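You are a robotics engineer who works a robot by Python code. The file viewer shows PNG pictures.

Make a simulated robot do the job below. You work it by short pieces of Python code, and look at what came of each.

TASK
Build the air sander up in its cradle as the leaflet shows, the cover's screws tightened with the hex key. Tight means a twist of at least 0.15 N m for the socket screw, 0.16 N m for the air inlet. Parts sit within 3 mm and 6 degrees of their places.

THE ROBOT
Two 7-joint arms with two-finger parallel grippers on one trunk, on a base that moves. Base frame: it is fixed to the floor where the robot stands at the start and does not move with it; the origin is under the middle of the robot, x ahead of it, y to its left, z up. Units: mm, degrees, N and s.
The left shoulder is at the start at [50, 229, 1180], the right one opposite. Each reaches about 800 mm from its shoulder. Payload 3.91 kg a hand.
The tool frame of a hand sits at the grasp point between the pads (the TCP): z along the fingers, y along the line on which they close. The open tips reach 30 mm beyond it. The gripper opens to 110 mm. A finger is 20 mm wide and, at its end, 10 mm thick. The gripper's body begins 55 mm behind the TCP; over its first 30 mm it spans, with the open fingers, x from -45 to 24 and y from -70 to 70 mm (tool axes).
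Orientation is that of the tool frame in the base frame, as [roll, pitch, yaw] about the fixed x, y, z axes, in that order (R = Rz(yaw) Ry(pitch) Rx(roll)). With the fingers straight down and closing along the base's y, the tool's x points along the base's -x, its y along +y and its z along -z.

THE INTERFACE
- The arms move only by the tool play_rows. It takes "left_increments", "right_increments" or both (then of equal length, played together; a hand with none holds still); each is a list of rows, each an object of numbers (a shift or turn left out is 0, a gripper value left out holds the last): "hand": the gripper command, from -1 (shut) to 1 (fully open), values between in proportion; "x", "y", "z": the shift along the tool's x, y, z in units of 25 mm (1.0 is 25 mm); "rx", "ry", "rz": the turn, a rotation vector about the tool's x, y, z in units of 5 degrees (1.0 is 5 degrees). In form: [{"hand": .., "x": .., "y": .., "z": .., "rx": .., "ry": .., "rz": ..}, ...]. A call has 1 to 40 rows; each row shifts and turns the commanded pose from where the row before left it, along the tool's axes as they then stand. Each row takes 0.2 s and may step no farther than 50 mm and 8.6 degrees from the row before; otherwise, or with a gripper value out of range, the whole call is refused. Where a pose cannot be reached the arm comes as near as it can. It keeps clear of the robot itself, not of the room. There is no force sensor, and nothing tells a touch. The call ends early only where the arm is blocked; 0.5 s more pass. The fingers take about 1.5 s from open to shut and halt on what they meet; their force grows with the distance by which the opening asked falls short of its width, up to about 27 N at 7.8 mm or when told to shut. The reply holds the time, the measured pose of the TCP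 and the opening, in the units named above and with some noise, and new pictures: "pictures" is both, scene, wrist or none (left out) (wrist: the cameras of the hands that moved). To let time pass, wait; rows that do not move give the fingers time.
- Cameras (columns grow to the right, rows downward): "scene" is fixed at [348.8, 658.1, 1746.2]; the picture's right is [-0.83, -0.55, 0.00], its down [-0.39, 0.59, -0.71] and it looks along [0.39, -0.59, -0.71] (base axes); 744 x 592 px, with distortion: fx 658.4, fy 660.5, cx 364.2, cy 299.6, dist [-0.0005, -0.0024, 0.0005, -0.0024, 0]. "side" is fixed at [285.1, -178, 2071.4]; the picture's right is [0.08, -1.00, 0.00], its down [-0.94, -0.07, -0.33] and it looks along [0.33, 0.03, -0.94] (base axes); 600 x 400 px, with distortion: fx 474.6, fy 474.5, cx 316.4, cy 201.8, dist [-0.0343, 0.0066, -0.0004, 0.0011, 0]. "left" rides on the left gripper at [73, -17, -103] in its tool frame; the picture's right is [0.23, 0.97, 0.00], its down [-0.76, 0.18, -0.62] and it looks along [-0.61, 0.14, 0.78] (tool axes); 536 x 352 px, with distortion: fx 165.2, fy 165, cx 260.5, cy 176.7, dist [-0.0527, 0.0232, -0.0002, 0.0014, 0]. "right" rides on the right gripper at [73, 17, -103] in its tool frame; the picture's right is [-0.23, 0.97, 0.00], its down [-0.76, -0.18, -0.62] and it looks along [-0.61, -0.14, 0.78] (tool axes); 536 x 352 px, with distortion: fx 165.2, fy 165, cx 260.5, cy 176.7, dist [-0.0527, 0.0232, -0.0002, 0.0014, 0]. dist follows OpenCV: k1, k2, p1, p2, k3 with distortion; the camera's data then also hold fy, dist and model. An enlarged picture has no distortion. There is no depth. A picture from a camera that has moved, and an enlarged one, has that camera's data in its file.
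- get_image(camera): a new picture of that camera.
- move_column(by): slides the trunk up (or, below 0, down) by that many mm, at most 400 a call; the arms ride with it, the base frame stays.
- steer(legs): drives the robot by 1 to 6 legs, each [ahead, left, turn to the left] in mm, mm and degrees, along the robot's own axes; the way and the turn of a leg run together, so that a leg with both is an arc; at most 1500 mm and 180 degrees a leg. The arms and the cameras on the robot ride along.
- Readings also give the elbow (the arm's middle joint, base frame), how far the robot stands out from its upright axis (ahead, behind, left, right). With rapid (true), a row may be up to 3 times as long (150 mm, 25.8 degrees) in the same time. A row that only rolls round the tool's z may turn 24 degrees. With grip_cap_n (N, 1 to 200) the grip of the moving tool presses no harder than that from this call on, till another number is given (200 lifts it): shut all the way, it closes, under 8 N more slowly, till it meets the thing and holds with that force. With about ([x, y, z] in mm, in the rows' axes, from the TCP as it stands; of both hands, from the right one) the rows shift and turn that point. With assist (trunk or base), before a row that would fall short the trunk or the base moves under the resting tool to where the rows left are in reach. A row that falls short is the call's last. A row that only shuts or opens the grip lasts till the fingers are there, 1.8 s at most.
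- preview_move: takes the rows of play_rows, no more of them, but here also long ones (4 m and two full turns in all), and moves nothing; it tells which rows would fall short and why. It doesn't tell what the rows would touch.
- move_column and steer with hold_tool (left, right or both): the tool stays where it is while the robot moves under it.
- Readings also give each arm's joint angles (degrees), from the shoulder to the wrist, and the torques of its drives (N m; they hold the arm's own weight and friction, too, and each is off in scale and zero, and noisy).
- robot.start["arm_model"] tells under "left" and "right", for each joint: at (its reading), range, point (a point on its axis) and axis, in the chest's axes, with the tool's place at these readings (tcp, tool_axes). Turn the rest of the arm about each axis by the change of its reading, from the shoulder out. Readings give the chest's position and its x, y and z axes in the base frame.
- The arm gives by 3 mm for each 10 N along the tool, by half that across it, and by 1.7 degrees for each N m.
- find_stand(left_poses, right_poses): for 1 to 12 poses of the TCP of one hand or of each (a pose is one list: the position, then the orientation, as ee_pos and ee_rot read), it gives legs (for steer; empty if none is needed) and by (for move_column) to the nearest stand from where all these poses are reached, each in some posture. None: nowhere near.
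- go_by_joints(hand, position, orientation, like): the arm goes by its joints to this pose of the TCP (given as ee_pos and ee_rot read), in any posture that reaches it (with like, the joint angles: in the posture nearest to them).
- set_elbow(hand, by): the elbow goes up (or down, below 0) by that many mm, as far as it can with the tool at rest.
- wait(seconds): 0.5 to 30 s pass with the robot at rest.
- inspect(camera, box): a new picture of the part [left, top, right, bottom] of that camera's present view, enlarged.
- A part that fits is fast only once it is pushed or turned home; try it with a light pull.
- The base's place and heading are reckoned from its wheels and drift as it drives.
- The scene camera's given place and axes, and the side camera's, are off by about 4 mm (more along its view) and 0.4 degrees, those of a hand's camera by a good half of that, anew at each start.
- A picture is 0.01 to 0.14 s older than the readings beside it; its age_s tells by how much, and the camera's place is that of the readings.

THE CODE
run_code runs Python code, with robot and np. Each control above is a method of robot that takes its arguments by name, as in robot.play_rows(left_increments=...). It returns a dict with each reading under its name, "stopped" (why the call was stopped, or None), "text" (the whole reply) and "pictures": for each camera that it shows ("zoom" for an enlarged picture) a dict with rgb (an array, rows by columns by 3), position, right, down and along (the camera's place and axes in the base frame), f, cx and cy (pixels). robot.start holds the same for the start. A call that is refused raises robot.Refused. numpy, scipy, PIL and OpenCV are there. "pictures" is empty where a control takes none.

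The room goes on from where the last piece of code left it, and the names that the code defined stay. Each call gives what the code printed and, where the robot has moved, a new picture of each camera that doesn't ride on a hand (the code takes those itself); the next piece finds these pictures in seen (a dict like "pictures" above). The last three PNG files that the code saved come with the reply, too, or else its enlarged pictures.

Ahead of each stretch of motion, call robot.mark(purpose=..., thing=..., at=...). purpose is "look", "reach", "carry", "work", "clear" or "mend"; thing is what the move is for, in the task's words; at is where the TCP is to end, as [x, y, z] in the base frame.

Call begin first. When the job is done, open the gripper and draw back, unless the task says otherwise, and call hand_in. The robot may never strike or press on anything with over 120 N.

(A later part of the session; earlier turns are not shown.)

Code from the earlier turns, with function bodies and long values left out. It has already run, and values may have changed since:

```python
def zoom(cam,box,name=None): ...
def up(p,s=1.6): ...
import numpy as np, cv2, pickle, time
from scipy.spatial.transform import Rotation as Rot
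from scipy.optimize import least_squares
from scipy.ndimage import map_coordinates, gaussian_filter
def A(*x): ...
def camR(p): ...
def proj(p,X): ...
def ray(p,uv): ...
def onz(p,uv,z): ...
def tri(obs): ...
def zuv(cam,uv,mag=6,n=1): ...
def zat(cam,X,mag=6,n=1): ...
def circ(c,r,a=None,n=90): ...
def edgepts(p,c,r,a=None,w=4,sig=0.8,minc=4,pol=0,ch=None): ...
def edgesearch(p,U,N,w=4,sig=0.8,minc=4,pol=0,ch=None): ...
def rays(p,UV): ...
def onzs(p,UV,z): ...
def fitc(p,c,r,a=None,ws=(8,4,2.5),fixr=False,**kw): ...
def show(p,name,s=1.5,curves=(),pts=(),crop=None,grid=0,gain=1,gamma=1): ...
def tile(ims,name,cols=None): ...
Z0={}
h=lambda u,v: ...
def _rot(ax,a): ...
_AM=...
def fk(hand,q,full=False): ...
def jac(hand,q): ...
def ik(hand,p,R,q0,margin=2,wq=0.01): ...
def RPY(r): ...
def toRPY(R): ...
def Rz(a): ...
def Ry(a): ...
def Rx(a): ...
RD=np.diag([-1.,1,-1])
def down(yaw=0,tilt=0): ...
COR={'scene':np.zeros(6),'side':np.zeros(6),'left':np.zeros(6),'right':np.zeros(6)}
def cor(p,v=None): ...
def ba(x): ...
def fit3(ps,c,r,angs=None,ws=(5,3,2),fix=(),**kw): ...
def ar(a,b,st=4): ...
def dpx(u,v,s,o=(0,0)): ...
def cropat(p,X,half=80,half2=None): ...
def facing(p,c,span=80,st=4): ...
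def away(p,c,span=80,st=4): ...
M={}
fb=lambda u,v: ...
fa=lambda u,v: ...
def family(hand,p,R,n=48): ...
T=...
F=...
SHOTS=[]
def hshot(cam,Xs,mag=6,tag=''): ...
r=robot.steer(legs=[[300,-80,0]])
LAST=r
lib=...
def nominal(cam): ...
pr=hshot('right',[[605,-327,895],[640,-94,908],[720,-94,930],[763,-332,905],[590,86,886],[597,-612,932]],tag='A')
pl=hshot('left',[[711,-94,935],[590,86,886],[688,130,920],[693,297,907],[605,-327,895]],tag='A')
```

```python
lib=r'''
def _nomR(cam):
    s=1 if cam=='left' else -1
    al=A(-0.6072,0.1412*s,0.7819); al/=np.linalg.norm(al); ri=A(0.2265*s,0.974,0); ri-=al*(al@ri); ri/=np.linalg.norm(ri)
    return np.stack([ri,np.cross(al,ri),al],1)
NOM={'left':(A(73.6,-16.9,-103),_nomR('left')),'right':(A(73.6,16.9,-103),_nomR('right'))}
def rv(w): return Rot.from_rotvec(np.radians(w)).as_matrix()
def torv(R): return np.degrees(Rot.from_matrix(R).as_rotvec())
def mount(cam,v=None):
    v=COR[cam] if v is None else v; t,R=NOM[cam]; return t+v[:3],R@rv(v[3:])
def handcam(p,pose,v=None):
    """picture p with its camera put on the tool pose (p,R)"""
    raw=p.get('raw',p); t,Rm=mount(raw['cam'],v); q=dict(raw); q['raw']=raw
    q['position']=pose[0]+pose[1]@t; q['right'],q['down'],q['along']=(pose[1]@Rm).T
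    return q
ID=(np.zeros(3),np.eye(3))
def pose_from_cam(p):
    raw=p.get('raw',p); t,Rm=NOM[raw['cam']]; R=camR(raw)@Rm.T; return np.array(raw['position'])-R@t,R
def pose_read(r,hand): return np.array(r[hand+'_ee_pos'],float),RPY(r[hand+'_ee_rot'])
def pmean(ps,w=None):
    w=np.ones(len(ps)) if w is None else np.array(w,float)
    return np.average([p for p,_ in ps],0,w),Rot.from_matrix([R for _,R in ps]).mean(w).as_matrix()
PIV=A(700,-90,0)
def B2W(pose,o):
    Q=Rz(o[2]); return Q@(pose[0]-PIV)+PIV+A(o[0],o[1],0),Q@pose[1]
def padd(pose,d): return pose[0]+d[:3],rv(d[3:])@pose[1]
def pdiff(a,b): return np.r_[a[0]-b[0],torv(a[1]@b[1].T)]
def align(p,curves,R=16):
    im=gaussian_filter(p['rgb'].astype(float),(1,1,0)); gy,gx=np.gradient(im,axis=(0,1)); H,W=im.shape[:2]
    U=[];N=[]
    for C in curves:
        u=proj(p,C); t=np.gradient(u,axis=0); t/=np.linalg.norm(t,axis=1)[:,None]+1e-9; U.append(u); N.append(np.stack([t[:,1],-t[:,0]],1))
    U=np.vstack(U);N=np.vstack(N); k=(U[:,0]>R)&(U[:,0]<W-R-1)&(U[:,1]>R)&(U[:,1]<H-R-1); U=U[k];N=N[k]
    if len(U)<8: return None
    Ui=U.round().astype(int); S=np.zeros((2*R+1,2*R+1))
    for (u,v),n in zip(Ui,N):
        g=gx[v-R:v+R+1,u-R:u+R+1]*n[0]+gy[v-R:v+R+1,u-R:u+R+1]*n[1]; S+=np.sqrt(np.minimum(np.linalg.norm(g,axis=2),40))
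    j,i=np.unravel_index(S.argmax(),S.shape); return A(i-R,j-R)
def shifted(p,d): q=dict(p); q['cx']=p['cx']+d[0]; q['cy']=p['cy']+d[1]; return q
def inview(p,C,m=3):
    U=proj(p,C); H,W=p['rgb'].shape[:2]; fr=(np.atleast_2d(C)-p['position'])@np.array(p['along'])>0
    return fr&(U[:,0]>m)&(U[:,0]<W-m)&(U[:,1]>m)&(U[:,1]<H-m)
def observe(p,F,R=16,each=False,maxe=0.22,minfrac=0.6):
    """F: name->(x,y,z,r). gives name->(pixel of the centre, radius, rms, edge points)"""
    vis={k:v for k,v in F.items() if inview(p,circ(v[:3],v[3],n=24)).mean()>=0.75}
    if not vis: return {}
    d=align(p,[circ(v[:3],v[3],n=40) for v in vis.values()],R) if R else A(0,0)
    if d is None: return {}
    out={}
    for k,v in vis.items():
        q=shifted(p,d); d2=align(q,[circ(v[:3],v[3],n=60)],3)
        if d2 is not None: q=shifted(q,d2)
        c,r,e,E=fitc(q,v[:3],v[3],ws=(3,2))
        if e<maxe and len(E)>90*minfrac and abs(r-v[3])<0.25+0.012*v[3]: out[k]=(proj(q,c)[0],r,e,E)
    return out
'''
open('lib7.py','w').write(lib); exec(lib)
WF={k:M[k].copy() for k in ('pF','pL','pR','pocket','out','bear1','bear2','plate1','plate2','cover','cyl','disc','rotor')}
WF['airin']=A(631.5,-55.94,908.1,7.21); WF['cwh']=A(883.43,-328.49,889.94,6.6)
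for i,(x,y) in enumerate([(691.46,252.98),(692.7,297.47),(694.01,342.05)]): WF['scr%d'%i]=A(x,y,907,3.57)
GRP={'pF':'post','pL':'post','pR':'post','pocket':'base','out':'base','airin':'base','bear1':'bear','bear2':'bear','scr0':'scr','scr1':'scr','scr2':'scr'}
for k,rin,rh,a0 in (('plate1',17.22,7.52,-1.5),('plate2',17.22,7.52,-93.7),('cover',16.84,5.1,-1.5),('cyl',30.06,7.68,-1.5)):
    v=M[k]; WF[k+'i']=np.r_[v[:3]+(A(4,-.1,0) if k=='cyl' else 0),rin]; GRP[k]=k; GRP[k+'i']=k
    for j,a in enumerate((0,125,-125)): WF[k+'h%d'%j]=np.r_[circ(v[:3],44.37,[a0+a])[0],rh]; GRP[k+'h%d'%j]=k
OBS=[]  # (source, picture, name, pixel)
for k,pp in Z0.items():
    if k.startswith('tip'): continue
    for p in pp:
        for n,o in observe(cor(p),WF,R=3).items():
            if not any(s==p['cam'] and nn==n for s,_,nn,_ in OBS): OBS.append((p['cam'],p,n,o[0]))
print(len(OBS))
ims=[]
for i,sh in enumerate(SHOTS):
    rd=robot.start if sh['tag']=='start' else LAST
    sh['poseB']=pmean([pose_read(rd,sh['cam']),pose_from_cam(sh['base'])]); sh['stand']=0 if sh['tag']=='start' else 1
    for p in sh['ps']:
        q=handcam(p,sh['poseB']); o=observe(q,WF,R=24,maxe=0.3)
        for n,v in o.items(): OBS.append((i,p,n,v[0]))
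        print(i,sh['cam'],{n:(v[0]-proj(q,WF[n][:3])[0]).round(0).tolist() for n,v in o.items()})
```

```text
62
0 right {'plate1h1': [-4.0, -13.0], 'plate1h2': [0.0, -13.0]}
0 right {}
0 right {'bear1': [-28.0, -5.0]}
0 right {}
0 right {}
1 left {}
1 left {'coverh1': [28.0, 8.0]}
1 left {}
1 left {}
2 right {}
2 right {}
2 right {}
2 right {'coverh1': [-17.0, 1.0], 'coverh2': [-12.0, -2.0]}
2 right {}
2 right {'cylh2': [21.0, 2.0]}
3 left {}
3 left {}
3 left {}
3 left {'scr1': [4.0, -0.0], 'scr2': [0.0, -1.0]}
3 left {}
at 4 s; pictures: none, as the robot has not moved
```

```python
lib=r'''
def align(p,curves,R=16):
    im=gaussian_filter(p['rgb'].astype(float),(1.2,1.2,0)); gy,gx=np.gradient(im,axis=(0,1)); H,W=im.shape[:2]
    gx=np.pad(gx,((R,R),(R,R),(0,0))); gy=np.pad(gy,((R,R),(R,R),(0,0)))
    U=[];N=[]
    for C in curves:
        u=proj(p,C); t=np.gradient(u,axis=0); t/=np.linalg.norm(t,axis=1)[:,None]+1e-9; U.append(u); N.append(np.stack([t[:,1],-t[:,0]],1))
    U=np.vstack(U);N=np.vstack(N); k=(U[:,0]>1)&(U[:,0]<W-2)&(U[:,1]>1)&(U[:,1]<H-2); U=U[k];N=N[k]
    if len(U)<8: return None
    Ui=U.round().astype(int)+R; S=np.zeros((2*R+1,2*R+1))
    for (u,v),n in zip(Ui,N):
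        a=gx[v-R:v+R+1,u-R:u+R+1]; b=gy[v-R:v+R+1,u-R:u+R+1]
        g=np.linalg.norm(a*n[0]+b*n[1],axis=2); t=np.linalg.norm(a*n[1]-b*n[0],axis=2)
        S+=np.sqrt(np.clip(g-1.5*t,0,40))
    j,i=np.unravel_index(S.argmax(),S.shape); return A(i-R,j-R)
'''
open('lib8.py','w').write(lib); exec(lib)
OBS=[o for o in OBS if isinstance(o[0],str)]
ims=[]
for i,sh in enumerate(SHOTS):
    for p in sh['ps']:
        q=handcam(p,sh['poseB']); 
        cs=[circ(v[:3],v[3],n=40) for v in WF.values() if inview(q,circ(v[:3],v[3],n=12)).mean()>.5]
        d=align(q,cs,60) if cs else None
        print(i,d)
        if i in(0,2,3): ims.append(show(q,None,.75,curves=[np.vstack(cs)] if cs else []))
tile(ims,'a.png',4)
```

```text
0 [ -2. -14.]
0 [-17. -11.]
0 [-29.  -5.]
0 [-40.  -8.]
0 [ 17. -19.]
1 [ 49. -14.]
1 [ 49. -13.]
1 [ 48. -14.]
1 [ 49. -13.]
2 [-12.   6.]
2 [-46.  15.]
2 [-39.   8.]
2 [-14.  -3.]
2 [  7. -33.]
2 [21.  1.]
3 [41. -1.]
3 [27. 15.]
3 [24.  4.]
3 [2. 0.]
3 None
at 4 s; pictures: a.png
```

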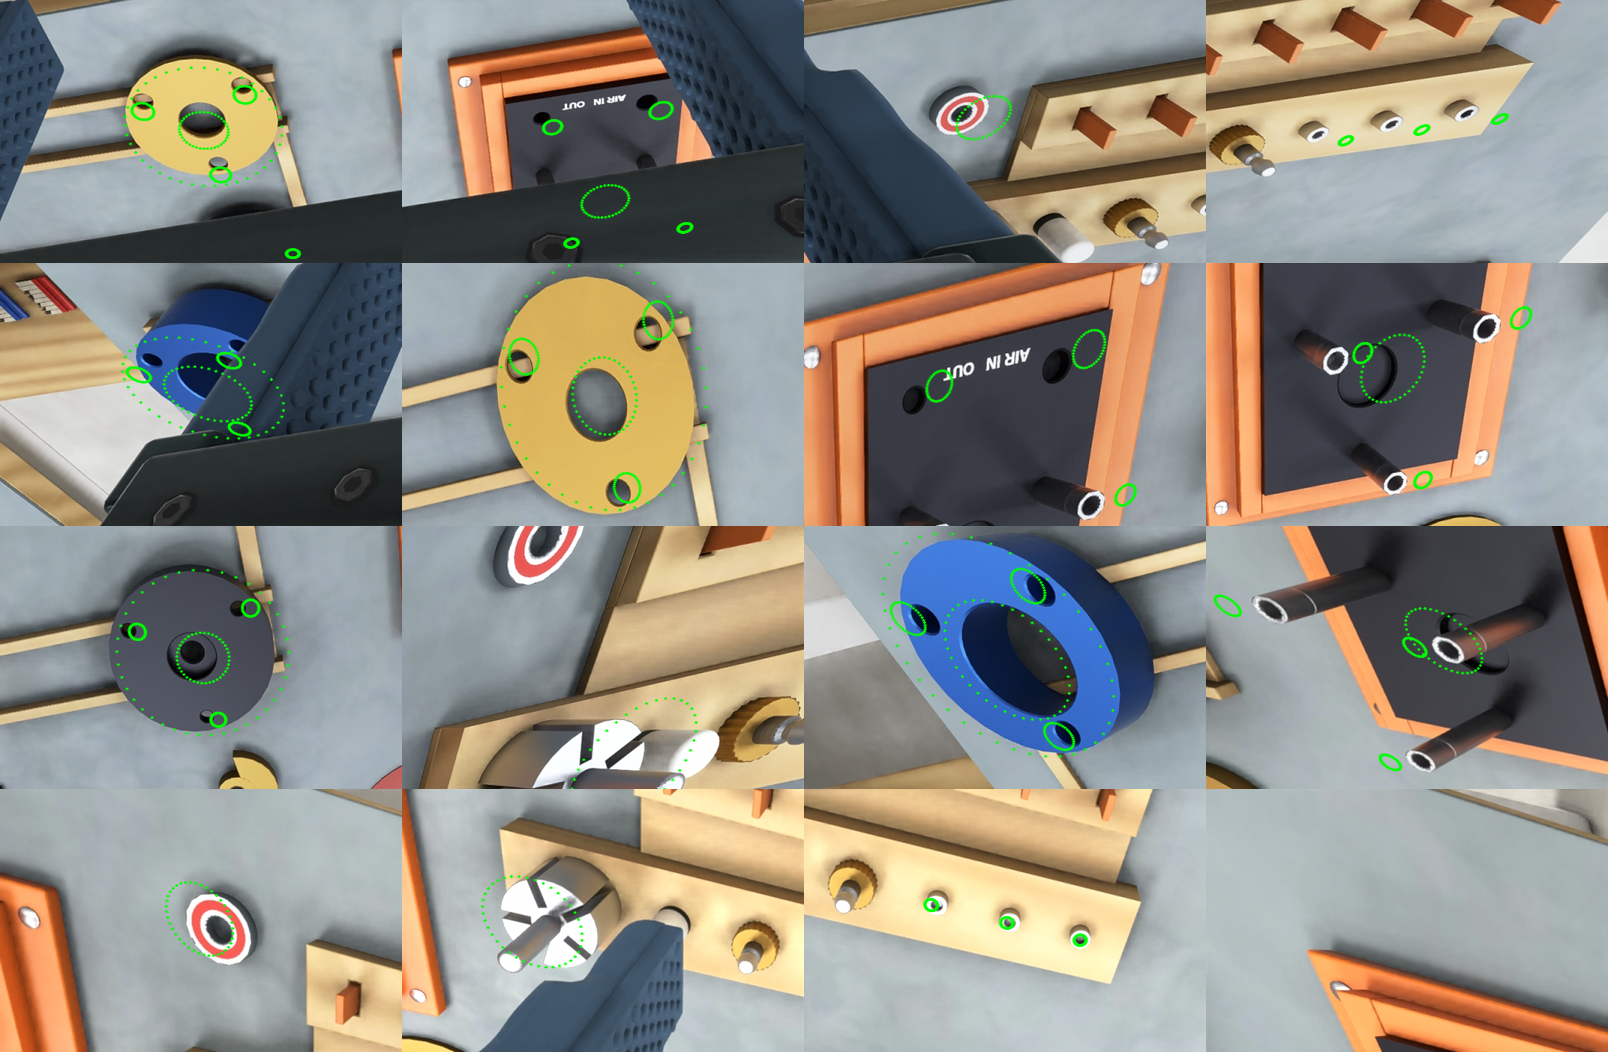

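```python
lib=r'''
from scipy.sparse import lil_matrix
STAND={0:np.zeros(3),1:np.zeros(3)}
FING=A(10,30,0)   # half width, tip z, offset of the pad face from half the opening
def run_ba(verbose=True):
    global FING
    names=sorted({o[2] for o in OBS}); cams=['scene','side','left','right']; shots=sorted({o[0] for o in OBS if not isinstance(o[0],str)}); stands=[k for k in STAND if k]
    ix={}; x0=[]
    def add(k,v): ix[k]=slice(len(x0),len(x0)+len(v)); x0.extend(v)
    for c in cams: add(c,COR[c])
    for s in stands: add(('st',s),STAND[s])
    for s in shots: add(('sh',s),SHOTS[s].get('d',np.zeros(6)))
    for n in names: add(('pt',n),WF[n][:3])
    add('fing',FING)
    bypic={}
    for o in OBS: bypic.setdefault(id(o[1]),[]).append(o)
    def f(x,dep=None):
        res=[]
        def put(r,keys):
            r=np.atleast_1d(r).ravel()
            if dep is not None: dep.append((len(res),len(r),keys))
            res.extend(r)
        for L in bypic.values():
            s,p=L[0][:2]
            if isinstance(s,str): q=cor(p,x[ix[s]]); keys=[s]; sg=0.35
            else:
                sh=SHOTS[s]; o=x[ix[('st',sh['stand'])]] if sh['stand'] else np.zeros(3)
                q=handcam(p,padd(B2W(sh['poseB'],o),x[ix[('sh',s)]]),x[ix[sh['cam']]]); keys=[sh['cam'],('sh',s)]+([('st',sh['stand'])] if sh['stand'] else []); sg=0.45
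            U=proj(q,np.array([x[ix[('pt',o[2])]] for o in L]))
            for o,u in zip(L,U): put((u-o[3])/(o[4] if len(o)>4 else sg),keys+[('pt',o[2])])
        for cam,p,sx,sy,w,uv in TIPS:
            g=x[ix['fing']]; put((proj(handcam(p,ID,x[ix[cam]]),A(sx*g[0],sy*(w/2+g[2]),g[1]))[0]-uv)/1.0,[cam,'fing'])
        put((x[ix['fing']]-A(10,30,0))/A(.4,.4,.3),['fing'])
        for c in cams[:2]: put(x[ix[c]]/A(4,4,10,.35,.35,.35),[c])
        for c in cams[2:]: put(x[ix[c]]/A(2.5,2.5,2.5,.25,.25,.25),[c])
        for s in stands: put(x[ix[('st',s)]]/A(5,5,.6),[('st',s)])
        for s in shots: put(x[ix[('sh',s)]]/SHOTS[s].get('sig',A(.45,.45,.45,.08,.08,.08)),[('sh',s)])
        G={}
        for n in names:
            if n in GRP: G.setdefault(GRP[n],[]).append(n)
            put((x[ix[('pt',n)]]-WF[n][:3])/200,[('pt',n)])
        for g,L in G.items():
            for n in L[1:]: put((x[ix[('pt',n)]][2]-x[ix[('pt',L[0])]][2])/0.15,[('pt',n),('pt',L[0])])
        for a,b,dz,sg in DZ:
            if a in names and b in names: put((x[ix[('pt',a)]][2]-x[ix[('pt',b)]][2]-dz)/sg,[('pt',a),('pt',b)])
        return np.array(res)
    x0=np.array(x0,float); dep=[]; r0=f(x0,dep); Sp=lil_matrix((len(r0),len(x0)),dtype=int)
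    for a,n,keys in dep:
        for k in keys: Sp[a:a+n,ix[k]]=1
    from scipy.optimize._numdiff import approx_derivative, group_columns
    gr=group_columns(Sp); x=x0.copy()
    for it in range(9):
        r=f(x); J=approx_derivative(f,x,method='2-point',abs_step=1e-4,sparsity=(Sp,gr)).toarray()
        w=np.ones(len(r)) if it<2 and np.abs(r0).mean()>2 else 1/(1+(r/2.5)**2)
        Hh=J.T@(J*w[:,None]); x-=np.linalg.solve(Hh,J.T@(w*r))
    sd=np.sqrt(np.diag(np.linalg.inv(Hh))); r=f(x)
    for c in cams: COR[c]=x[ix[c]].copy()
    for s in stands: STAND[s]=x[ix[('st',s)]].copy()
    for s in shots: SHOTS[s]['d']=x[ix[('sh',s)]].copy(); SHOTS[s]['pose']=padd(B2W(SHOTS[s]['poseB'],STAND[SHOTS[s]['stand']]),SHOTS[s]['d'])
    for n in names: WF[n][:3]=x[ix[('pt',n)]]
    FING=x[ix['fing']].copy()
    if verbose:
        print('n',len(r),'med',np.median(np.abs(r)).round(2),'big',(np.abs(r)>3).sum())
        for c in cams: print(c,COR[c],'+-',sd[ix[c]])
        for s in stands: print('stand',s,STAND[s],sd[ix[('st',s)]])
        for s in shots[-8:]: print('shot',s,SHOTS[s]['cam'],SHOTS[s]['d'])
        print('fing',FING,'pocket',WF['pocket'],sd[ix[('pt','pocket')]])
'''
open('lib9.py','w').write(lib); exec(lib)
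DZ=[('bear1','plate2',5,0.4),('plate2','disc',4,0.5)]
TIPS=[('left',Z0['tipleft-1'],1,-1,109.8,dpx(511,137,1.5)),('left',Z0['tipleft-1'],-1,-1,109.8,dpx(509,300,1.5)),
('left',Z0['tipleft1'],1,1,109.8,dpx(403,124,1.5)),('left',Z0['tipleft1'],-1,1,109.8,dpx(327,265,1.5)),
('right',Z0['tipright-1'],1,-1,109.9,dpx(421,103,1.5)),('right',Z0['tipright-1'],-1,-1,109.9,dpx(495,244,1.5)),
('right',Z0['tipright1'],1,1,109.9,dpx(312,110,1.5)),('right',Z0['tipright1'],-1,1,109.9,dpx(313,289,1.5))]
FOBS=[o for o in OBS if isinstance(o[0],str)]
OBS=list(FOBS)
for i,j,n,d in [(0,0,'plate1',(-2,-14)),(0,1,'out',(-14,-11)),(0,2,'bear1',(-29,-5)),(0,3,'scr1',(-40,-8)),(1,0,'pR',(49,-14)),(2,0,'plate1',(-12,6)),(2,2,'pL',(-44,10)),(2,3,'cover',(-14,-3)),(2,5,'cyl',(21,1)),(3,0,'pL',(43,-1)),(3,1,'bear1',(27,15)),(3,3,'scr1',(4,0))]:
    p=SHOTS[i]['ps'][j]; OBS.append((i,p,n,proj(handcam(p,SHOTS[i]['poseB']),WF[n][:3])[0]+d,3))
run_ba()
def rescale():
    for k,pp in Z0.items():
        if k in WF or k in('postR','rot','scr','cw'):
            for n in WF:
                if n==k or GRP.get(n)==k or (k=='postR' and GRP.get(n) in('post','base')) or (k,n)==('rot','rotor'):
                    p=cor(pp[1])
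                    if inview(p,circ(WF[n][:3],WF[n][3])).all():
                        c,r,e,E=fitc(p,WF[n][:3],WF[n][3],ws=(3,2))
                        if e<.2: WF[n][3]=r
rescale()
for rnd in range(2):
    OBS=list(FOBS)
    for i,sh in enumerate(SHOTS):
        for p in sh['ps']:
            q=handcam(p,sh['pose']); o=observe(q,WF,R=10,maxe=0.3)
            for n,v in o.items(): OBS.append((i,p,n,v[0]))
    print(len(OBS)-len(FOBS)); run_ba(rnd==1); rescale()
for k,v in WF.items(): print(k,v)
```

```text
n 345 med 0.09 big 1
scene [-2.85  3.99  5.99 -0.24 -0.47  0.1 ] +- [2.66 1.95 2.86 0.07 0.13 0.12]
side [ 2.08  3.52  4.3   0.04  0.07 -0.05] +- [2.45 2.21 2.77 0.09 0.11 0.15]
left [-0.08 -2.18 -0.31  0.24  0.02  0.06] +- [0.58 0.52 0.79 0.19 0.16 0.09]
right [ 0.68  2.43 -0.69 -0.12 -0.07 -0.11] +- [0.56 0.51 0.79 0.18 0.16 0.08]
stand 1 [4.19 2.19 0.23] [1.61 1.27 0.2 ]
shot 0 right [ 0.02 -0.03  0.02 -0.   -0.01 -0.01]
shot 1 left [-0.04 -0.   -0.06  0.02  0.02 -0.01]
shot 2 right [ 0.07  0.07  0.13  0.   -0.01 -0.02]
shot 3 left [-0.04 -0.05 -0.02 -0.01  0.02  0.01]
fing [ 9.49 29.98  0.05] pocket [720.72 -95.59 889.25  17.04] [2.18 1.49 2.01]
36
36
n 387 med 0.11 big 2
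scene [-3.42  5.38  3.48 -0.23 -0.48  0.11] +- [2.   1.35 1.45 0.06 0.09 0.08]
side [ 0.05  3.94  2.35  0.04  0.13 -0.05] +- [1.65 1.64 1.25 0.07 0.08 0.1 ]
left [ 0.36 -2.53 -0.02  0.08  0.08  0.21] +- [0.5  0.32 0.77 0.14 0.1  0.07]
right [ 0.57  2.1  -0.84 -0.03  0.03 -0.12] +- [0.44 0.31 0.76 0.09 0.1  0.06]
stand 1 [3.48 2.9  0.28] [0.87 0.98 0.11]
shot 0 right [-0.   -0.07 -0.13 -0.02  0.01 -0.01]
shot 2 right [ 0.12  0.1   0.32  0.03 -0.02 -0.01]
shot 3 left [-0.09 -0.08 -0.1   0.03  0.02 -0.02]
fing [ 9.54 29.97  0.04] pocket [720.84 -94.78 887.97  17.29] [1.07 0.97 1.15]
pF [766.04 -96.04 943.55   4.32]
pL [696.18 -57.16 943.57   4.33]
pR [ 694.11 -130.98  943.57    4.34]
pocket [720.84 -94.78 887.97  17.29]
out [ 637.74 -128.56  888.1     6.2 ]
bear1 [597.41  87.07 865.95  15.85]
bear2 [1120.21 -372.89  865.95   15.9 ]
plate1 [ 614.05 -332.19  873.07   55.93]
plate2 [891.99 -22.68 860.86  55.95]
cover [ 774.08 -336.69  882.79   56.01]
cyl [ 605.65 -622.19  908.1    55.95]
disc [ 977.89 -176.6   856.86   75.42]
rotor [696.32 101.29 919.01  24.77]
airin [639.74 -56.53 888.09   7.32]
cwh [ 897.02 -333.53  867.21    6.6 ]
scr0 [700.59 256.57 887.77   3.62]
scr1 [701.9  301.6  887.78   3.63]
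scr2 [703.1  346.69 887.76   3.57]
plate1i [ 614.1  -332.08  873.04   17.49]
plate1h0 [ 659.14 -333.32  873.05    7.63]
plate1h1 [ 589.28 -294.53  873.11    7.59]
plate1h2 [ 587.28 -368.27  873.08    7.62]
plate2i [891.92 -22.63 860.86  17.43]
plate2h0 [889.09 -67.66 860.83   7.6 ]
plate2h1 [930.44   0.78 860.86   7.6 ]
plate2h2 [856.78   5.47 860.84   7.6 ]
coveri [ 773.87 -336.59  882.79   17.15]
coverh0 [ 819.4  -338.07  882.83    4.9 ]
coverh1 [ 749.24 -299.    882.74    5.22]
coverh2 [ 747.18 -372.79  882.77    5.21]
cyli [ 609.61 -622.34  908.12   30.65]
cylh0 [ 650.76 -623.62  908.14    7.86]
cylh1 [ 580.83 -584.65  908.1     7.83]
cylh2 [ 578.75 -658.36  908.07    7.84]
at 4 s; pictures: none, as the robot has not moved
```

```python
lib=r'''
CUR=1
HIST=[]
def readW(r,hand): return B2W(pose_read(r,hand),STAND[CUR])
def W2B(p):
    o=STAND[CUR]; return Rz(-o[2])@(np.array(p,float)-PIV-A(o[0],o[1],0))+PIV
def mark(purpose,thing,at): robot.mark(purpose=purpose,thing=thing,at=[round(float(v),1) for v in W2B(at)])
def plerp(a,b,t): return a[0]+(b[0]-a[0])*t, rv(torv(b[1]@a[1].T)*t)@a[1]
def pdist(a,b,k=5): d=pdiff(a,b); return np.hypot(np.linalg.norm(d[:3]),k*np.linalg.norm(d[3:]))
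def wp(p,R=None,v=None,b=None,w=None): return dict(p=np.array(p,float),R=R,v=v,b=b,w=w)
def plan(start,wps,v=220,acc=350,blend=35,wmax=40,N=None):
    """poses at 0.2 s steps along a path with rounded corners; also the segment each lies on"""
    P=[start]; V=[v]; B=[0]
    for w in wps:
        P.append((w['p'],P[-1][1] if w['R'] is None else w['R'])); V.append(w['v'] or v); B.append(blend if w['b'] is None else w['b'])
    n=len(P); L=[0]+[max(pdist(P[i],P[i-1]),1e-6) for i in range(1,n)]; B[-1]=0
    for i in range(1,n-1): B[i]=min(B[i],L[i]*(.5 if i>1 else .9),L[i+1]*(.5 if i<n-2 else .9))
    D=[start]; VL=[v]; SG=[0]
    for i in range(1,n):
        for t in np.linspace(B[i-1]/L[i],1-B[i]/L[i],25)[1:]: D.append(plerp(P[i-1],P[i],t)); VL.append(V[i]); SG.append(i-1)
        if i<n-1 and B[i]>0:
            a=plerp(P[i-1],P[i],1-B[i]/L[i]); c=plerp(P[i],P[i+1],B[i]/L[i+1])
            for t in np.linspace(0,1,13)[1:]: D.append(plerp(plerp(a,P[i],t),plerp(P[i],c,t),t)); VL.append(min(V[i]+(V[i+1]-V[i])*t,np.sqrt(acc*B[i])*1.5+10)); SG.append(i-1 if t<.5 else i)
        elif i<n-1: VL[-1]=min(VL[-1],8)
    dd=np.array([pdiff(D[i+1],D[i]) for i in range(len(D)-1)]); dp=np.linalg.norm(dd[:,:3],axis=1); dr=np.linalg.norm(dd[:,3:],axis=1); ds=np.hypot(dp,5*dr)+1e-9
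    vl=np.array(VL,float); vl[1:]=np.minimum(vl[1:]*ds/np.maximum(dp,1e-3*ds),wmax*ds/np.maximum(dr,1e-9)); vl[0]=vl[-1]=0
    for i in range(1,len(vl)): vl[i]=min(vl[i],np.sqrt(vl[i-1]**2+2*acc*ds[i-1]))
    for i in range(len(vl)-2,-1,-1): vl[i]=min(vl[i],np.sqrt(vl[i+1]**2+2*acc*ds[i]))
    T=np.r_[0,np.cumsum(2*ds/(vl[1:]+vl[:-1]+1e-9))]; N=N or max(1,int(np.ceil(T[-1]/0.2-1e-6))); out=[]; sg=[]
    for t in np.linspace(0,T[-1],N+1)[1:]:
        i=min(np.searchsorted(T,t)-1,len(D)-2); out.append(plerp(D[i],D[i+1],min(1,(t-T[i])/(T[i+1]-T[i]+1e-12)))); sg.append(SG[i+1])
    out[-1]=P[-1]
    return out,sg
def hv(w): return float(np.clip(w/55-1,-1,1))
def torows(start,poses,ws=None):
    rows=[]; a=start
    for i,b in enumerate(poses):
        d=a[1].T@(b[0]-a[0])/25; w=torv(a[1].T@b[1])/5
        r={k:round(float(x),5) for k,x in zip(('x','y','z','rx','ry','rz'),np.r_[d,w]) if abs(x)>2e-5}
        if ws is not None and ws[i] is not None: r['hand']=round(hv(ws[i]),4)
        rows.append(r or {'x':0.0}); a=b
    return rows
def mkpath(hand,wps,w=None,**kw):
    poses,sg=plan(CMD[hand],wps,**kw); ws=[wps[s]['w'] for s in sg]
    if w is not None and ws[0] is None: ws[0]=w
    return poses,ws
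def report(r,hands):
    for h in hands:
        print(' %s t=%.1f cmd %s read-cmd %s w=%.1f q=%s tq=%s'%(h,r['time'],CMD[h][0],pdiff(readW(r,h),CMD[h]),r[h+'_width'],np.round(r[h+'_joint angles']).astype(int).tolist(),r[h+'_joint torques']))
def play(paths,check=True,quiet=False,**kw):
    """paths: hand -> (poses, widths)"""
    global LAST
    n=max(len(p[0]) for p in paths.values())
    paths={h:(list(p)+[p[-1]]*(n-len(p)),list(w if w is not None else [None]*len(p))+[None]*(n-len(p))) for h,(p,w) in paths.items()}
    for s in range(0,n,40):
        args={h+'_increments':torows(CMD[h],p[s:s+40],w[s:s+40]) for h,(p,w) in paths.items()}
        if check:
            t=robot.preview_move(**args)['text']
            if 'every row is in reach' not in t: raise RuntimeError('preview: '+t)
        r=robot.play_rows(**args,**kw); LAST=r
        for h,(p,w) in paths.items(): CMD[h]=p[s:s+40][-1]; HIST.append((h,CMD[h],r))
        if r['stopped']:
            print('STOPPED',r['stopped'],r['text']); report(r,paths); raise RuntimeError('stopped')
    if not quiet: report(r,paths)
    return r
def go(hand,wps,w=None,check=True,cap=None,quiet=False,**kw):
    return play({hand:mkpath(hand,wps,w,**kw)},check=check,quiet=quiet,**({'grip_cap_n':cap} if cap else {}))
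def grip(hand,w,cap=None,quiet=False):
    global LAST
    r=robot.play_rows(**{hand+'_increments':[{'hand':hv(w)}]},**({'grip_cap_n':cap} if cap else {})); LAST=r; HIST.append((hand,CMD[hand],r))
    if not quiet: report(r,[hand])
    return r
def tcp(x,y,ztip): return A(x,y,ztip+30)
'''
open('lib10.py','w').write(lib); exec(lib)
CMD={'left':SHOTS[3]['pose'],'right':SHOTS[2]['pose']}
print(CMD)
a,b=[cor(p) for p in Z0['muf']]
c0=A(697,155.5,880)
v,e,_=fit3([a,b],c0,9.8,angs=[facing(a,c0,70),facing(b,c0,70)],ws=(4,2),fix=('z',)); print('muf bottom',v,e)
t,e,_=fit3([a,b],A(v[0],v[1],912),9.7,angs=[away(a,v,80),away(b,v,80)],ws=(8,4,2)); print('muf top',t,e)
cs=[circ(v[:3],v[3],n=40),circ(t[:3],t[3],n=40),circ(A(v[0],v[1],885),10,n=40)]
ims=[show(p,None,3,curves=cs,crop=cropat(p,A(697,155,895),85)) for p in (a,b)]
a,b=[cor(p) for p in Z0['inl']]
v,e,_=fit3([a,b],A(699.5,206.8,892),13,ws=(4,2)); print('knurl top',v,e); M['inlet']=v
tile(ims,'a.png')
for yaw in (90,45,0,-90):
    ps,_=mkpath('left',[wp(tcp(697,155.5,945),down(yaw))]); print(yaw,len(ps),robot.preview_move(left_increments=torows(CMD['left'],ps))['text'])
```

```text
{'left': (array([ 573.37,  292.17, 1192.83]), array([[-1., -0., -0.],
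       [-0.,  1., -0.],
       [ 0., -0., -1.]])), 'right': (array([ 665.  , -280.24, 1251.24]), array([[-1., -0.,  0.],
       [-0.,  1., -0.],
       [-0., -0., -1.]]))}
muf bottom [697.73 156.33 880.     9.9 ] 0.03
muf top [697.77 156.3  912.35   9.72] 0.04
knurl top [699.41 206.66 891.99  13.01] 0.22
90 15 every row is in reach
45 11 every row is in reach
0 10 every row is in reach
-90 15 every row is in reach
at 4 s; pictures: scene, side, a.png
```

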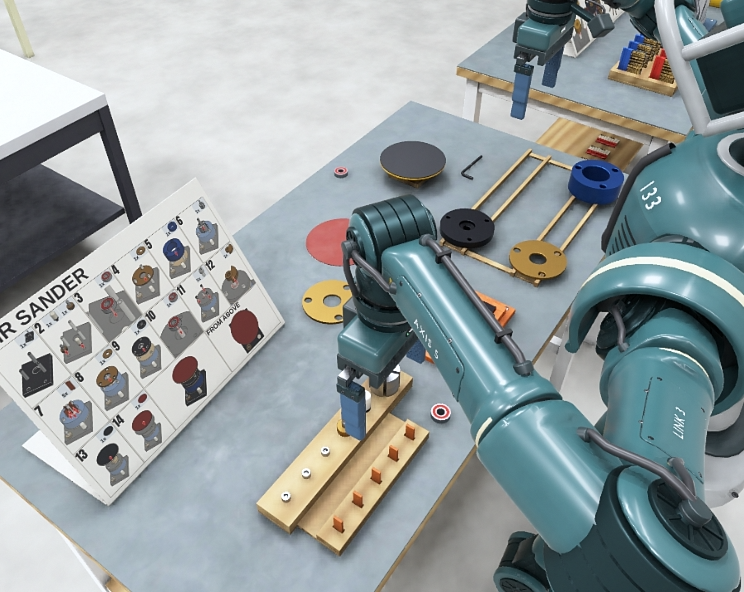

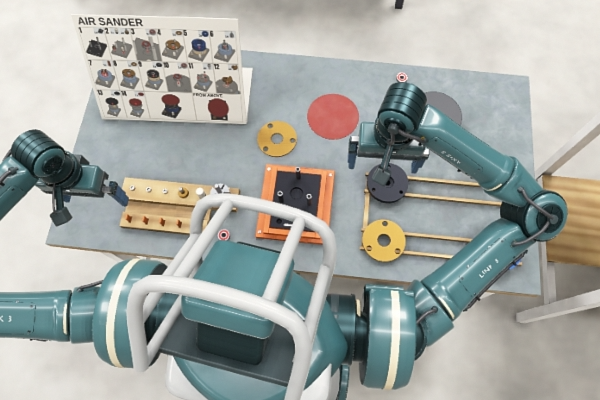

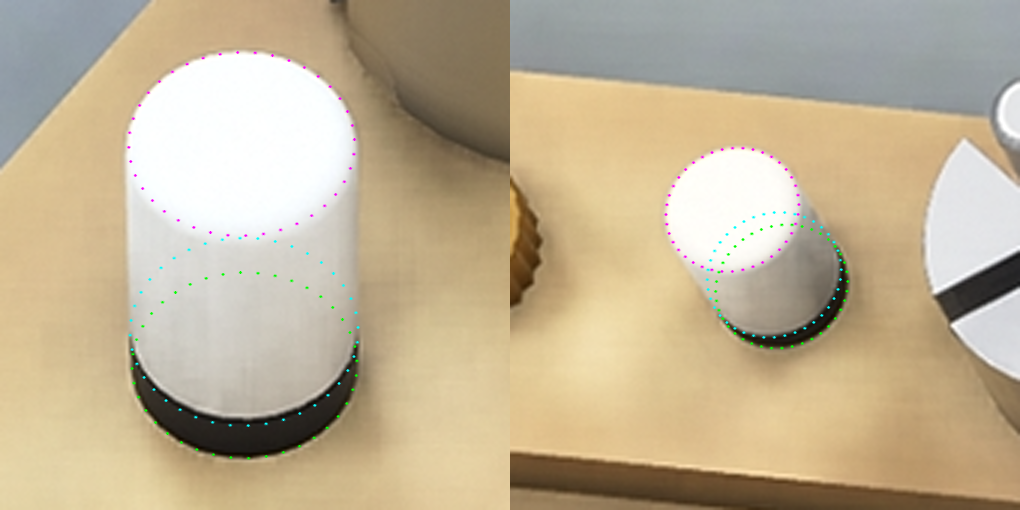

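```python
MUF=A(697.75,156.3,880)
mark('reach','muffler',tcp(MUF[0],MUF[1],892))
r=go('left',[wp(tcp(MUF[0],MUF[1],1010),down(85),b=60),wp(tcp(MUF[0],MUF[1],935),down(90),v=120)],w=44)
lib=r'''
ACTIVE=set(WF)
def look(hand,Xs,mag=6,names=None,store=True,R=20,guess=None,maxe=0.25,verbose=True):
    """zoom pictures from a hand camera; the hand's true pose from known circles"""
    base=robot.get_image(camera=hand)['pictures'][hand]; base['cam']=hand
    pb=pmean([pose_read(LAST,hand),pose_from_cam(base)]); pw=B2W(pb,STAND[CUR]) if guess is None else guess
    mags=mag if np.iterable(mag) else [mag]*len(Xs)
    ps=[zuv(hand,proj(handcam(base,pw),X)[0],m) for X,m in zip(Xs,mags)]
    sh=dict(cam=hand,ps=ps,base=base,poseB=pb,stand=CUR,cmd=CMD[hand],read=LAST,tag=''); F={k:WF[k] for k in (names if names is not None else ACTIVE)}
    pose=pw; ob=[]
    for rr in (R,4):
        ob=[(p,n,v[0]) for p in ps for n,v in observe(handcam(p,pose),F,R=rr,maxe=maxe).items()] if F else []
        if not ob: break
        def f(d): return np.concatenate([(proj(handcam(p,padd(pw,d)),WF[n][:3])[0]-u)/.5 for p,n,u in ob]+[d/A(1,1,1,.12,.12,.12)])
        s=least_squares(f,np.zeros(6)); s=least_squares(f,s.x,loss='soft_l1',f_scale=1.5); pose=padd(pw,s.x)
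    sh['pose']=pose; sh['ob']=ob
    if verbose: print(' look',hand,{n:(e*.5).round(1).tolist() for (p,n,u),e in zip(ob,s.fun.reshape(-1,2))} if ob else 'no features','\n  seen-read',pdiff(pose,B2W(pb,STAND[CUR])),'seen-cmd',pdiff(pose,CMD[hand]))
    if store:
        SHOTS.append(sh); sh['i']=len(SHOTS)-1
        for p,n,u in ob: OBS.append((sh['i'],p,n,u))
    sh['q']=[handcam(p,pose) for p in ps]
    return sh
def tips(pose,w,n=9):
    P=[A(x,sy*w/2,30) for x in np.linspace(-9.5,9.5,n) for sy in(-1,1)]+[A(sx*9.5,sy*w/2,z) for z in np.linspace(10,30,n) for sx in(-1,1) for sy in (-1,1)]
    return pose[0]+np.array(P)@pose[1].T
def wcurves(q,names=None): return np.vstack([circ(WF[k][:3],WF[k][3],n=30) for k in (names or ACTIVE) if inview(q,circ(WF[k][:3],WF[k][3],n=12)).any()]+[np.zeros((1,3))])
'''
open('lib11.py','w').write(lib); exec(lib)
sh=look('left',[MUF+A(0,0,40),WF['scr1'][:3],WF['rotor'][:3],WF['bear1'][:3],WF['plate2'][:3]],mag=[5,6,4,5,3])
q=sh['q']
tile([show(p,None,1.2,curves=[wcurves(p),tips(sh['pose'],r['left_width']),np.vstack([circ(MUF,10,n=30),circ(MUF+A(0,0,32.3),9.7,n=30)])]) for p in q[:4]],'a.png',2)
```

```text
left t=7.4 cmd [697.75 156.3  965.  ] read-cmd [ 1.56 -0.41  0.3  -0.   -0.1  -0.22] w=44.3 q=[-60, 141, 32, 115, 98, -47, 150] tq=[11.14, 1.72, 3.67, -0.6, 0.1, -0.02, 0.03]
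 look left {'rotor': [0.0, -0.1], 'bear1': [-0.0, 0.0]} 
  seen-read [ 1.39 -1.78 -0.83  0.02 -0.03 -0.02] seen-cmd [ 2.25 -1.17 -1.16  0.   -0.11 -0.18]
at 7 s; pictures: scene, side, a.png
```

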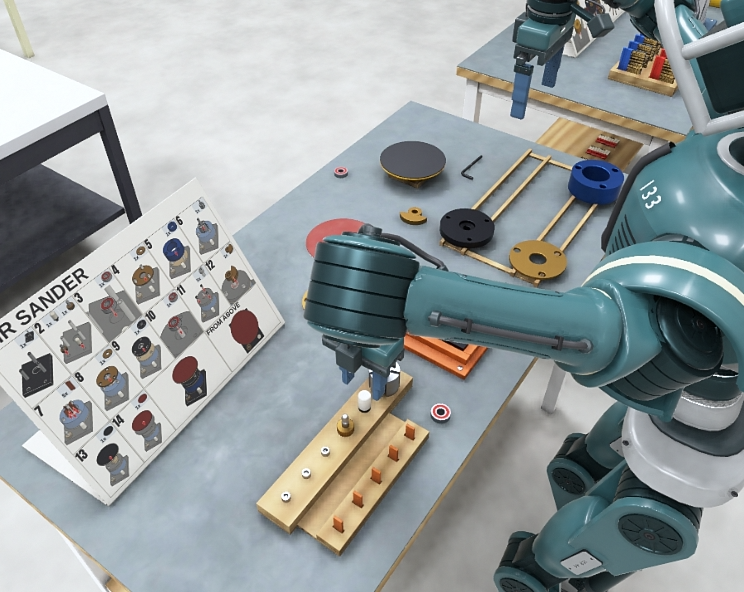

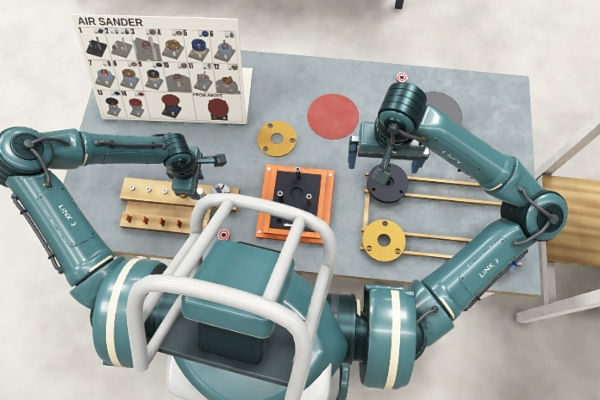

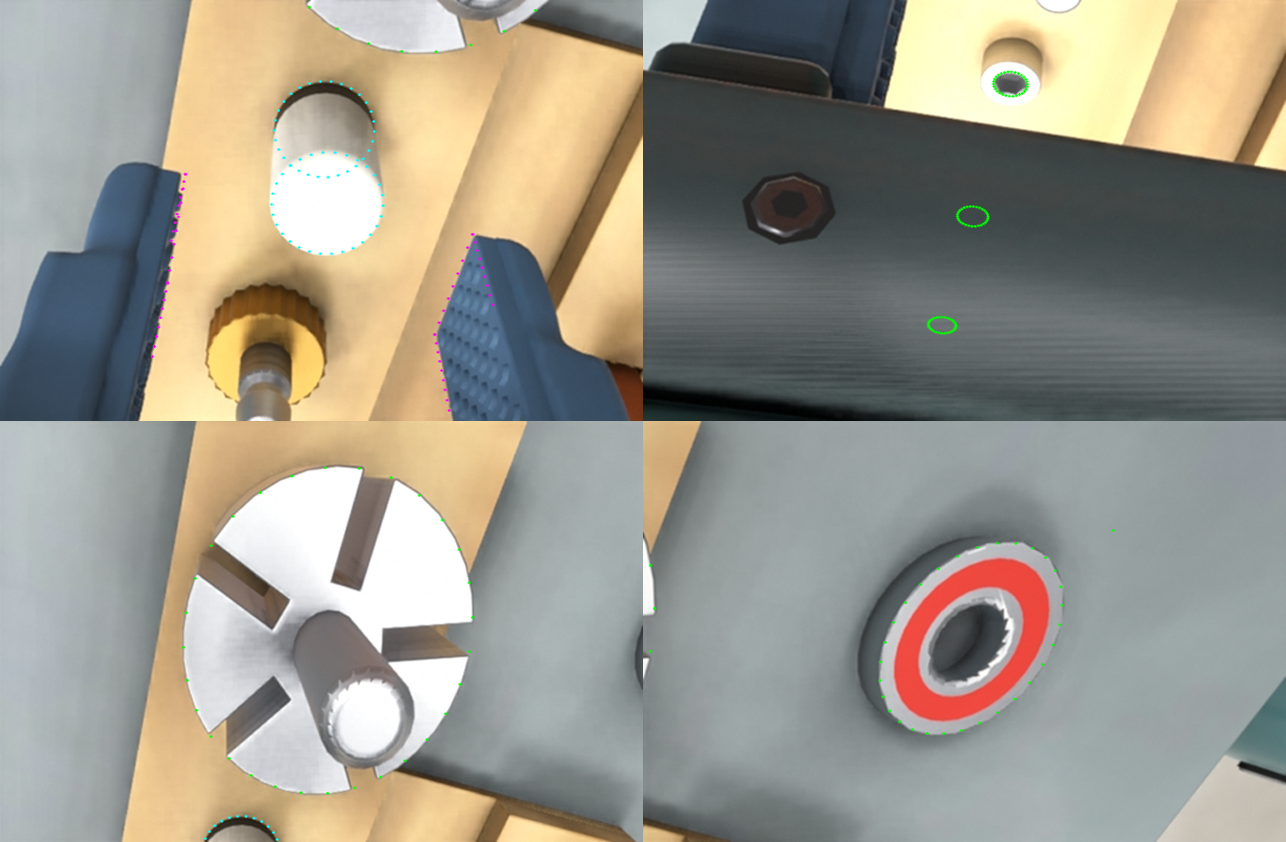

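```python
p=sh['ps'][0]
TIPS+=[('left',p,1,-1,44.1,dpx(181,174,1.2)),('left',p,1,1,44.1,dpx(476,236,1.2)),('left',p,-1,1,44.1,dpx(437,336,1.2))]
run_ba()
for cam,p,sx,sy,w,uv in TIPS: print(cam,sx,sy,w,proj(handcam(p,ID),A(sx*FING[0],sy*(w/2+FING[2]),FING[1]))[0]-uv)
a,b=[cor(p) for p in Z0['muf']]; c0=MUF+WF['rotor'][:3]-A(696.32,101.29,919.01)
t,e,_=fit3([a,b],c0+A(0,0,32.3),9.7,angs=[away(a,c0,80),away(b,c0,80)],ws=(4,2)); print(t,c0,pdiff(sh['pose'],CMD['left']))
ims=[]
for cam,p,sx,sy,w,uv in TIPS:
    q=handcam(p,ID); ims.append(show(q,None,5,curves=[tips(ID,w+2*FING[2],15)],pts=[np.array([uv])],crop=[uv[0]-25,uv[1]-25,uv[0]+25,uv[1]+25],gamma=.6))
tile(ims,'a.png',6)
```

```text
n 403 med 0.11 big 3
scene [-2.11  4.11  2.25 -0.24 -0.48  0.12] +- [1.9  1.27 1.36 0.05 0.09 0.08]
side [-0.37  4.56  0.8   0.05  0.13 -0.04] +- [1.64 1.63 1.12 0.07 0.08 0.1 ]
left [ 1.79 -2.85 -1.93  0.01  0.06  0.2 ] +- [0.4  0.26 0.58 0.12 0.08 0.06]
right [ 1.82  2.38 -2.93 -0.04  0.04 -0.11] +- [0.33 0.3  0.57 0.09 0.09 0.06]
stand 1 [3.11 2.79 0.27] [0.85 0.97 0.11]
shot 0 right [ 0.02 -0.06 -0.12 -0.01  0.01 -0.01]
shot 2 right [ 0.17  0.26  0.34  0.03 -0.02 -0.01]
shot 3 left [-0.05  0.08  0.02  0.04  0.02 -0.  ]
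shot 4 left [-0.09 -0.34 -0.17  0.   -0.02 -0.01]
fing [ 9.7  30.07  0.94] pocket [719.25 -94.5  890.68  17.29] [0.88 0.95 0.8 ]
left 1 -1 109.8 [-0.35 -0.25]
left -1 -1 109.8 [0.16 5.4 ]
left 1 1 109.8 [-0.03  0.36]
left -1 1 109.8 [0.08 0.79]
right 1 -1 109.9 [-0.38  0.36]
right -1 -1 109.9 [0.28 0.07]
right 1 1 109.9 [-0.1   0.56]
right -1 1 109.9 [ 0.08 -3.69]
left 1 -1 44.1 [ 0.62 -0.43]
left 1 1 44.1 [-0.69 -0.94]
left -1 1 44.1 [-0.06 -0.49]
[696.25 156.28 915.08   9.71] [696.22 156.35 882.72] [ 0.42  0.16 -0.5  -0.01 -0.1  -0.17]
at 7 s; pictures: a.png
```

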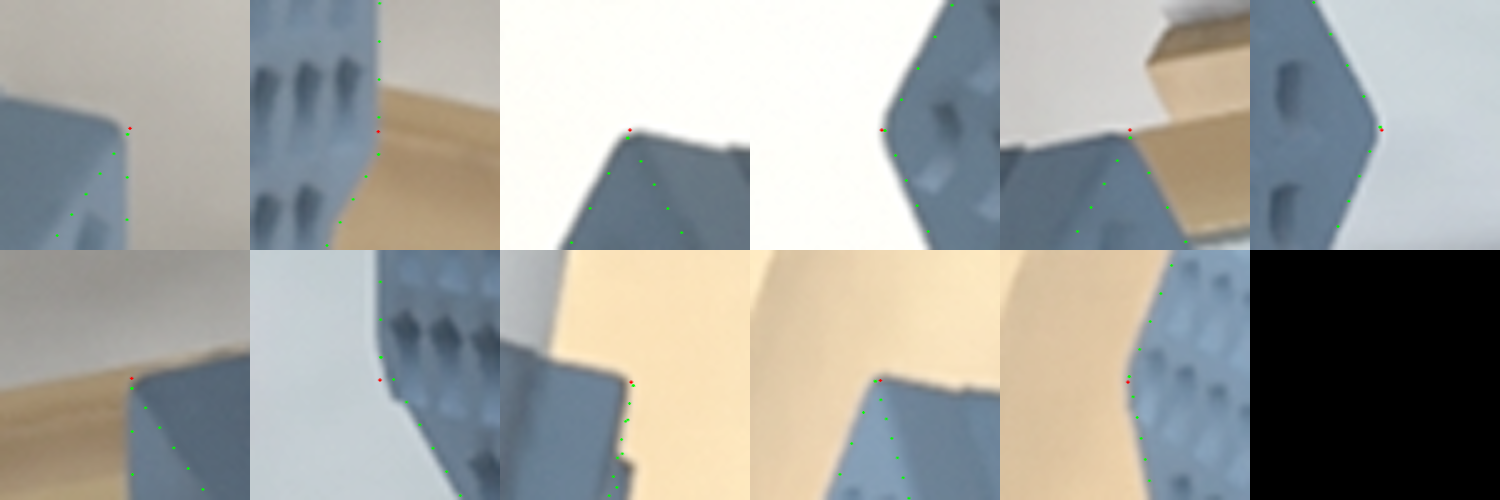

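```python
def sync(sh):
    CMD[sh['cam']]=sh['pose']
sync(sh); CMD['right']=SHOTS[2]['pose']
MUF=A(696.25,156.3,882.7)
mark('reach','muffler',tcp(MUF[0],MUF[1],895))
go('left',[wp(tcp(MUF[0],MUF[1],922),down(90),b=10),wp(tcp(MUF[0],MUF[1],895),down(90))],v=80,w=34)
r=grip('left',0)
sh=look('left',[MUF+A(0,0,20),WF['rotor'][:3],WF['bear1'][:3],WF['scr0'][:3]],mag=[6,3,4,6])
q=sh['q']
tile([show(p,None,1.5,curves=[wcurves(p),tips(sh['pose'],r['left_width']+2*FING[2]),np.vstack([circ(MUF,10,n=30),circ(MUF+A(0,0,32.3),9.7,n=30)])]) for p in q[:2]],'a.png',2)
```

```text
left t=8.6 cmd [696.25 156.3  925.  ] read-cmd [ 0.02 -1.44  1.    0.   -0.1   0.17] w=34.4 q=[-66, 143, 30, 113, 93, -42, 155] tq=[11.03, 1.52, 3.33, -0.38, 0.05, 0.07, 0.04]
 left t=9.4 cmd [696.25 156.3  925.  ] read-cmd [ 0.32 -1.54  1.2   0.   -0.1   0.17] w=18.2 q=[-66, 143, 30, 113, 93, -42, 155] tq=[11.14, 0.98, 3.05, 0.05, 0.06, 0.0, 0.08]
 look left {'rotor': [0.1, -0.0], 'bear1': [-0.0, -0.0]} 
  seen-read [-0.45 -0.21 -0.26  0.01 -0.01 -0.01] seen-cmd [-0.86 -1.42  1.06 -0.04 -0.12  0.27]
at 9 s; pictures: scene, side, a.png
```

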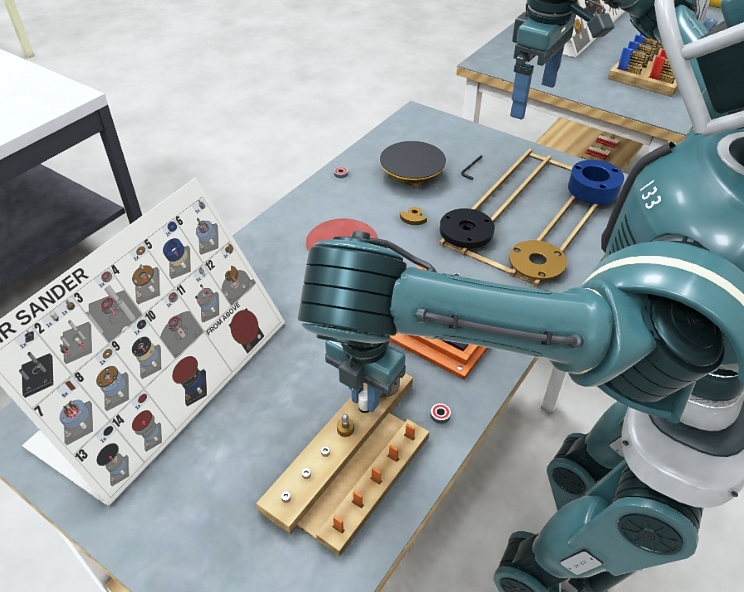

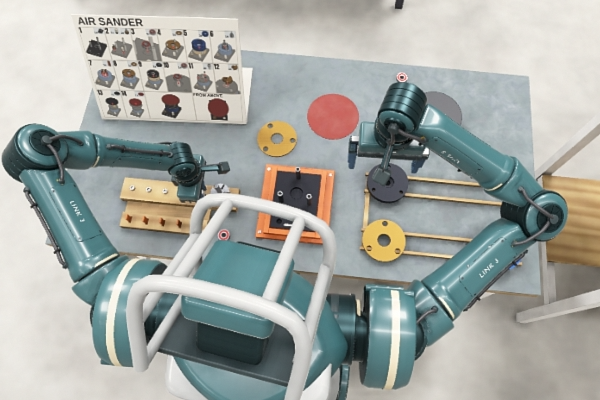

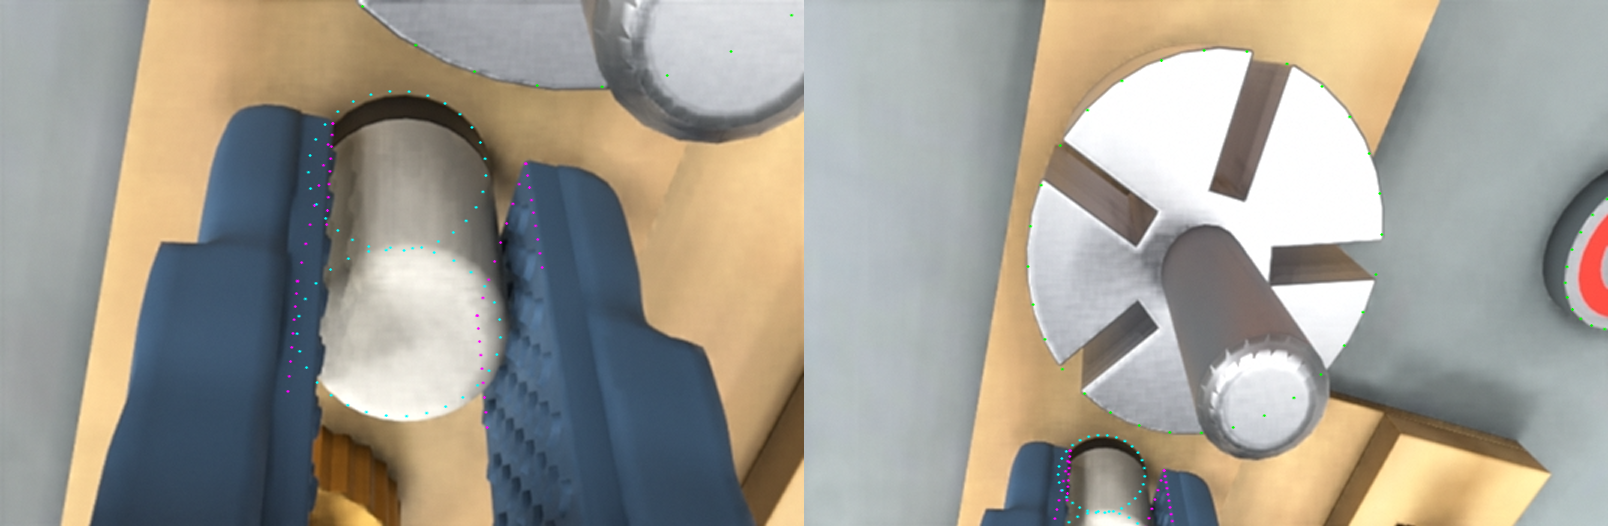

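```python
def totool(pose,X): return pose[1].T@(np.array(X)[:3]-pose[0])
p=q[0]
c1=fitc(p,MUF,9.9,a=facing(p,MUF,60),ws=(8,4,2),fixr=True); c2=fitc(p,MUF+A(0,0,32.3),9.7,a=away(p,MUF,60),ws=(8,4,2),fixr=True)
print(c1[:3],c2[:3],totool(sh['pose'],c1[0]),totool(sh['pose'],c2[0]))
H=WF['out'][:3]; print(H)
mark('carry','muffler',tcp(H[0],H[1],H[2]+13))
go('left',[wp(tcp(MUF[0],MUF[1],965),down(90),b=35,v=120),wp(tcp(635,110,975),down(75),b=40),wp(tcp(H[0],H[1],975),down(10),b=30),wp(tcp(H[0],H[1],H[2]+38),down(10),v=60)])
sh=look('left',[H+A(0,0,15),WF['pocket'][:3]+A(0,0,30),WF['airin'][:3],WF['plate1'][:3],WF['bear1'][:3]],mag=[6,3,6,2.5,4])
q=sh['q']
shr=look('right',[H+A(0,0,15),WF['pocket'][:3]+A(0,0,30),WF['plate1'][:3],WF['cover'][:3]])
tile([show(p,None,1.5,curves=[wcurves(p),tips(sh['pose'],18.2+2*FING[2])],gamma=.7) for p in q[:2]+shr['q'][:1]]+[show(cor(zat('scene',H)),None,.9)],'a.png',2)
```

```text
(array([695.57, 156.52, 882.7 ]), 9.9, np.float64(0.02377148746488224)) (array([695.47, 156.7 , 915.  ]), 9.7, np.float64(0.05546655152943284)) [-1.67 -0.09 43.36] [-1.83 -0.07 11.06]
[ 636.25 -128.23  890.8 ]
Traceback (most recent call last):
  File "code31", line 8, in <module>
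    go('left',[wp(tcp(MUF[0],MUF[1],965),down(90),b=35,v=120),wp(tcp(635,110,975),down(75),b=40),wp(tcp(H[0],H[1],975),down(10),b=30),wp(tcp(H[0],H[1],H[2]+38),down(10),v=60)])
    ~~^^^^^^^^^^^^^^^^^^^^^^^^^^^^^^^^^^^^^^^^^^^^^^^^^^^^^^^^^^^^^^^^^^^^^^^^^^^^^^^^^^^^^^^^^^^^^^^^^^^^^^^^^^^^^^^^^^^^^^^^^^^^^^^^^^^^^^^^^^^^^^^^^^^^^^^^^^^^^^^^^^^^^^^^^^
RuntimeError: preview: left hand would fall short: row 8, 9, 10, 11, 12, 13, 14, 15, 16, 17 (row 8: joint 1, 2 at its end (1 is at the shoulder); short by 15.0 mm and 4.0 degrees; another posture of the arm reaches the last pose; with assist the robot looks for a place from which the rows are in reach)
at 9 s; pictures: scene, side
```

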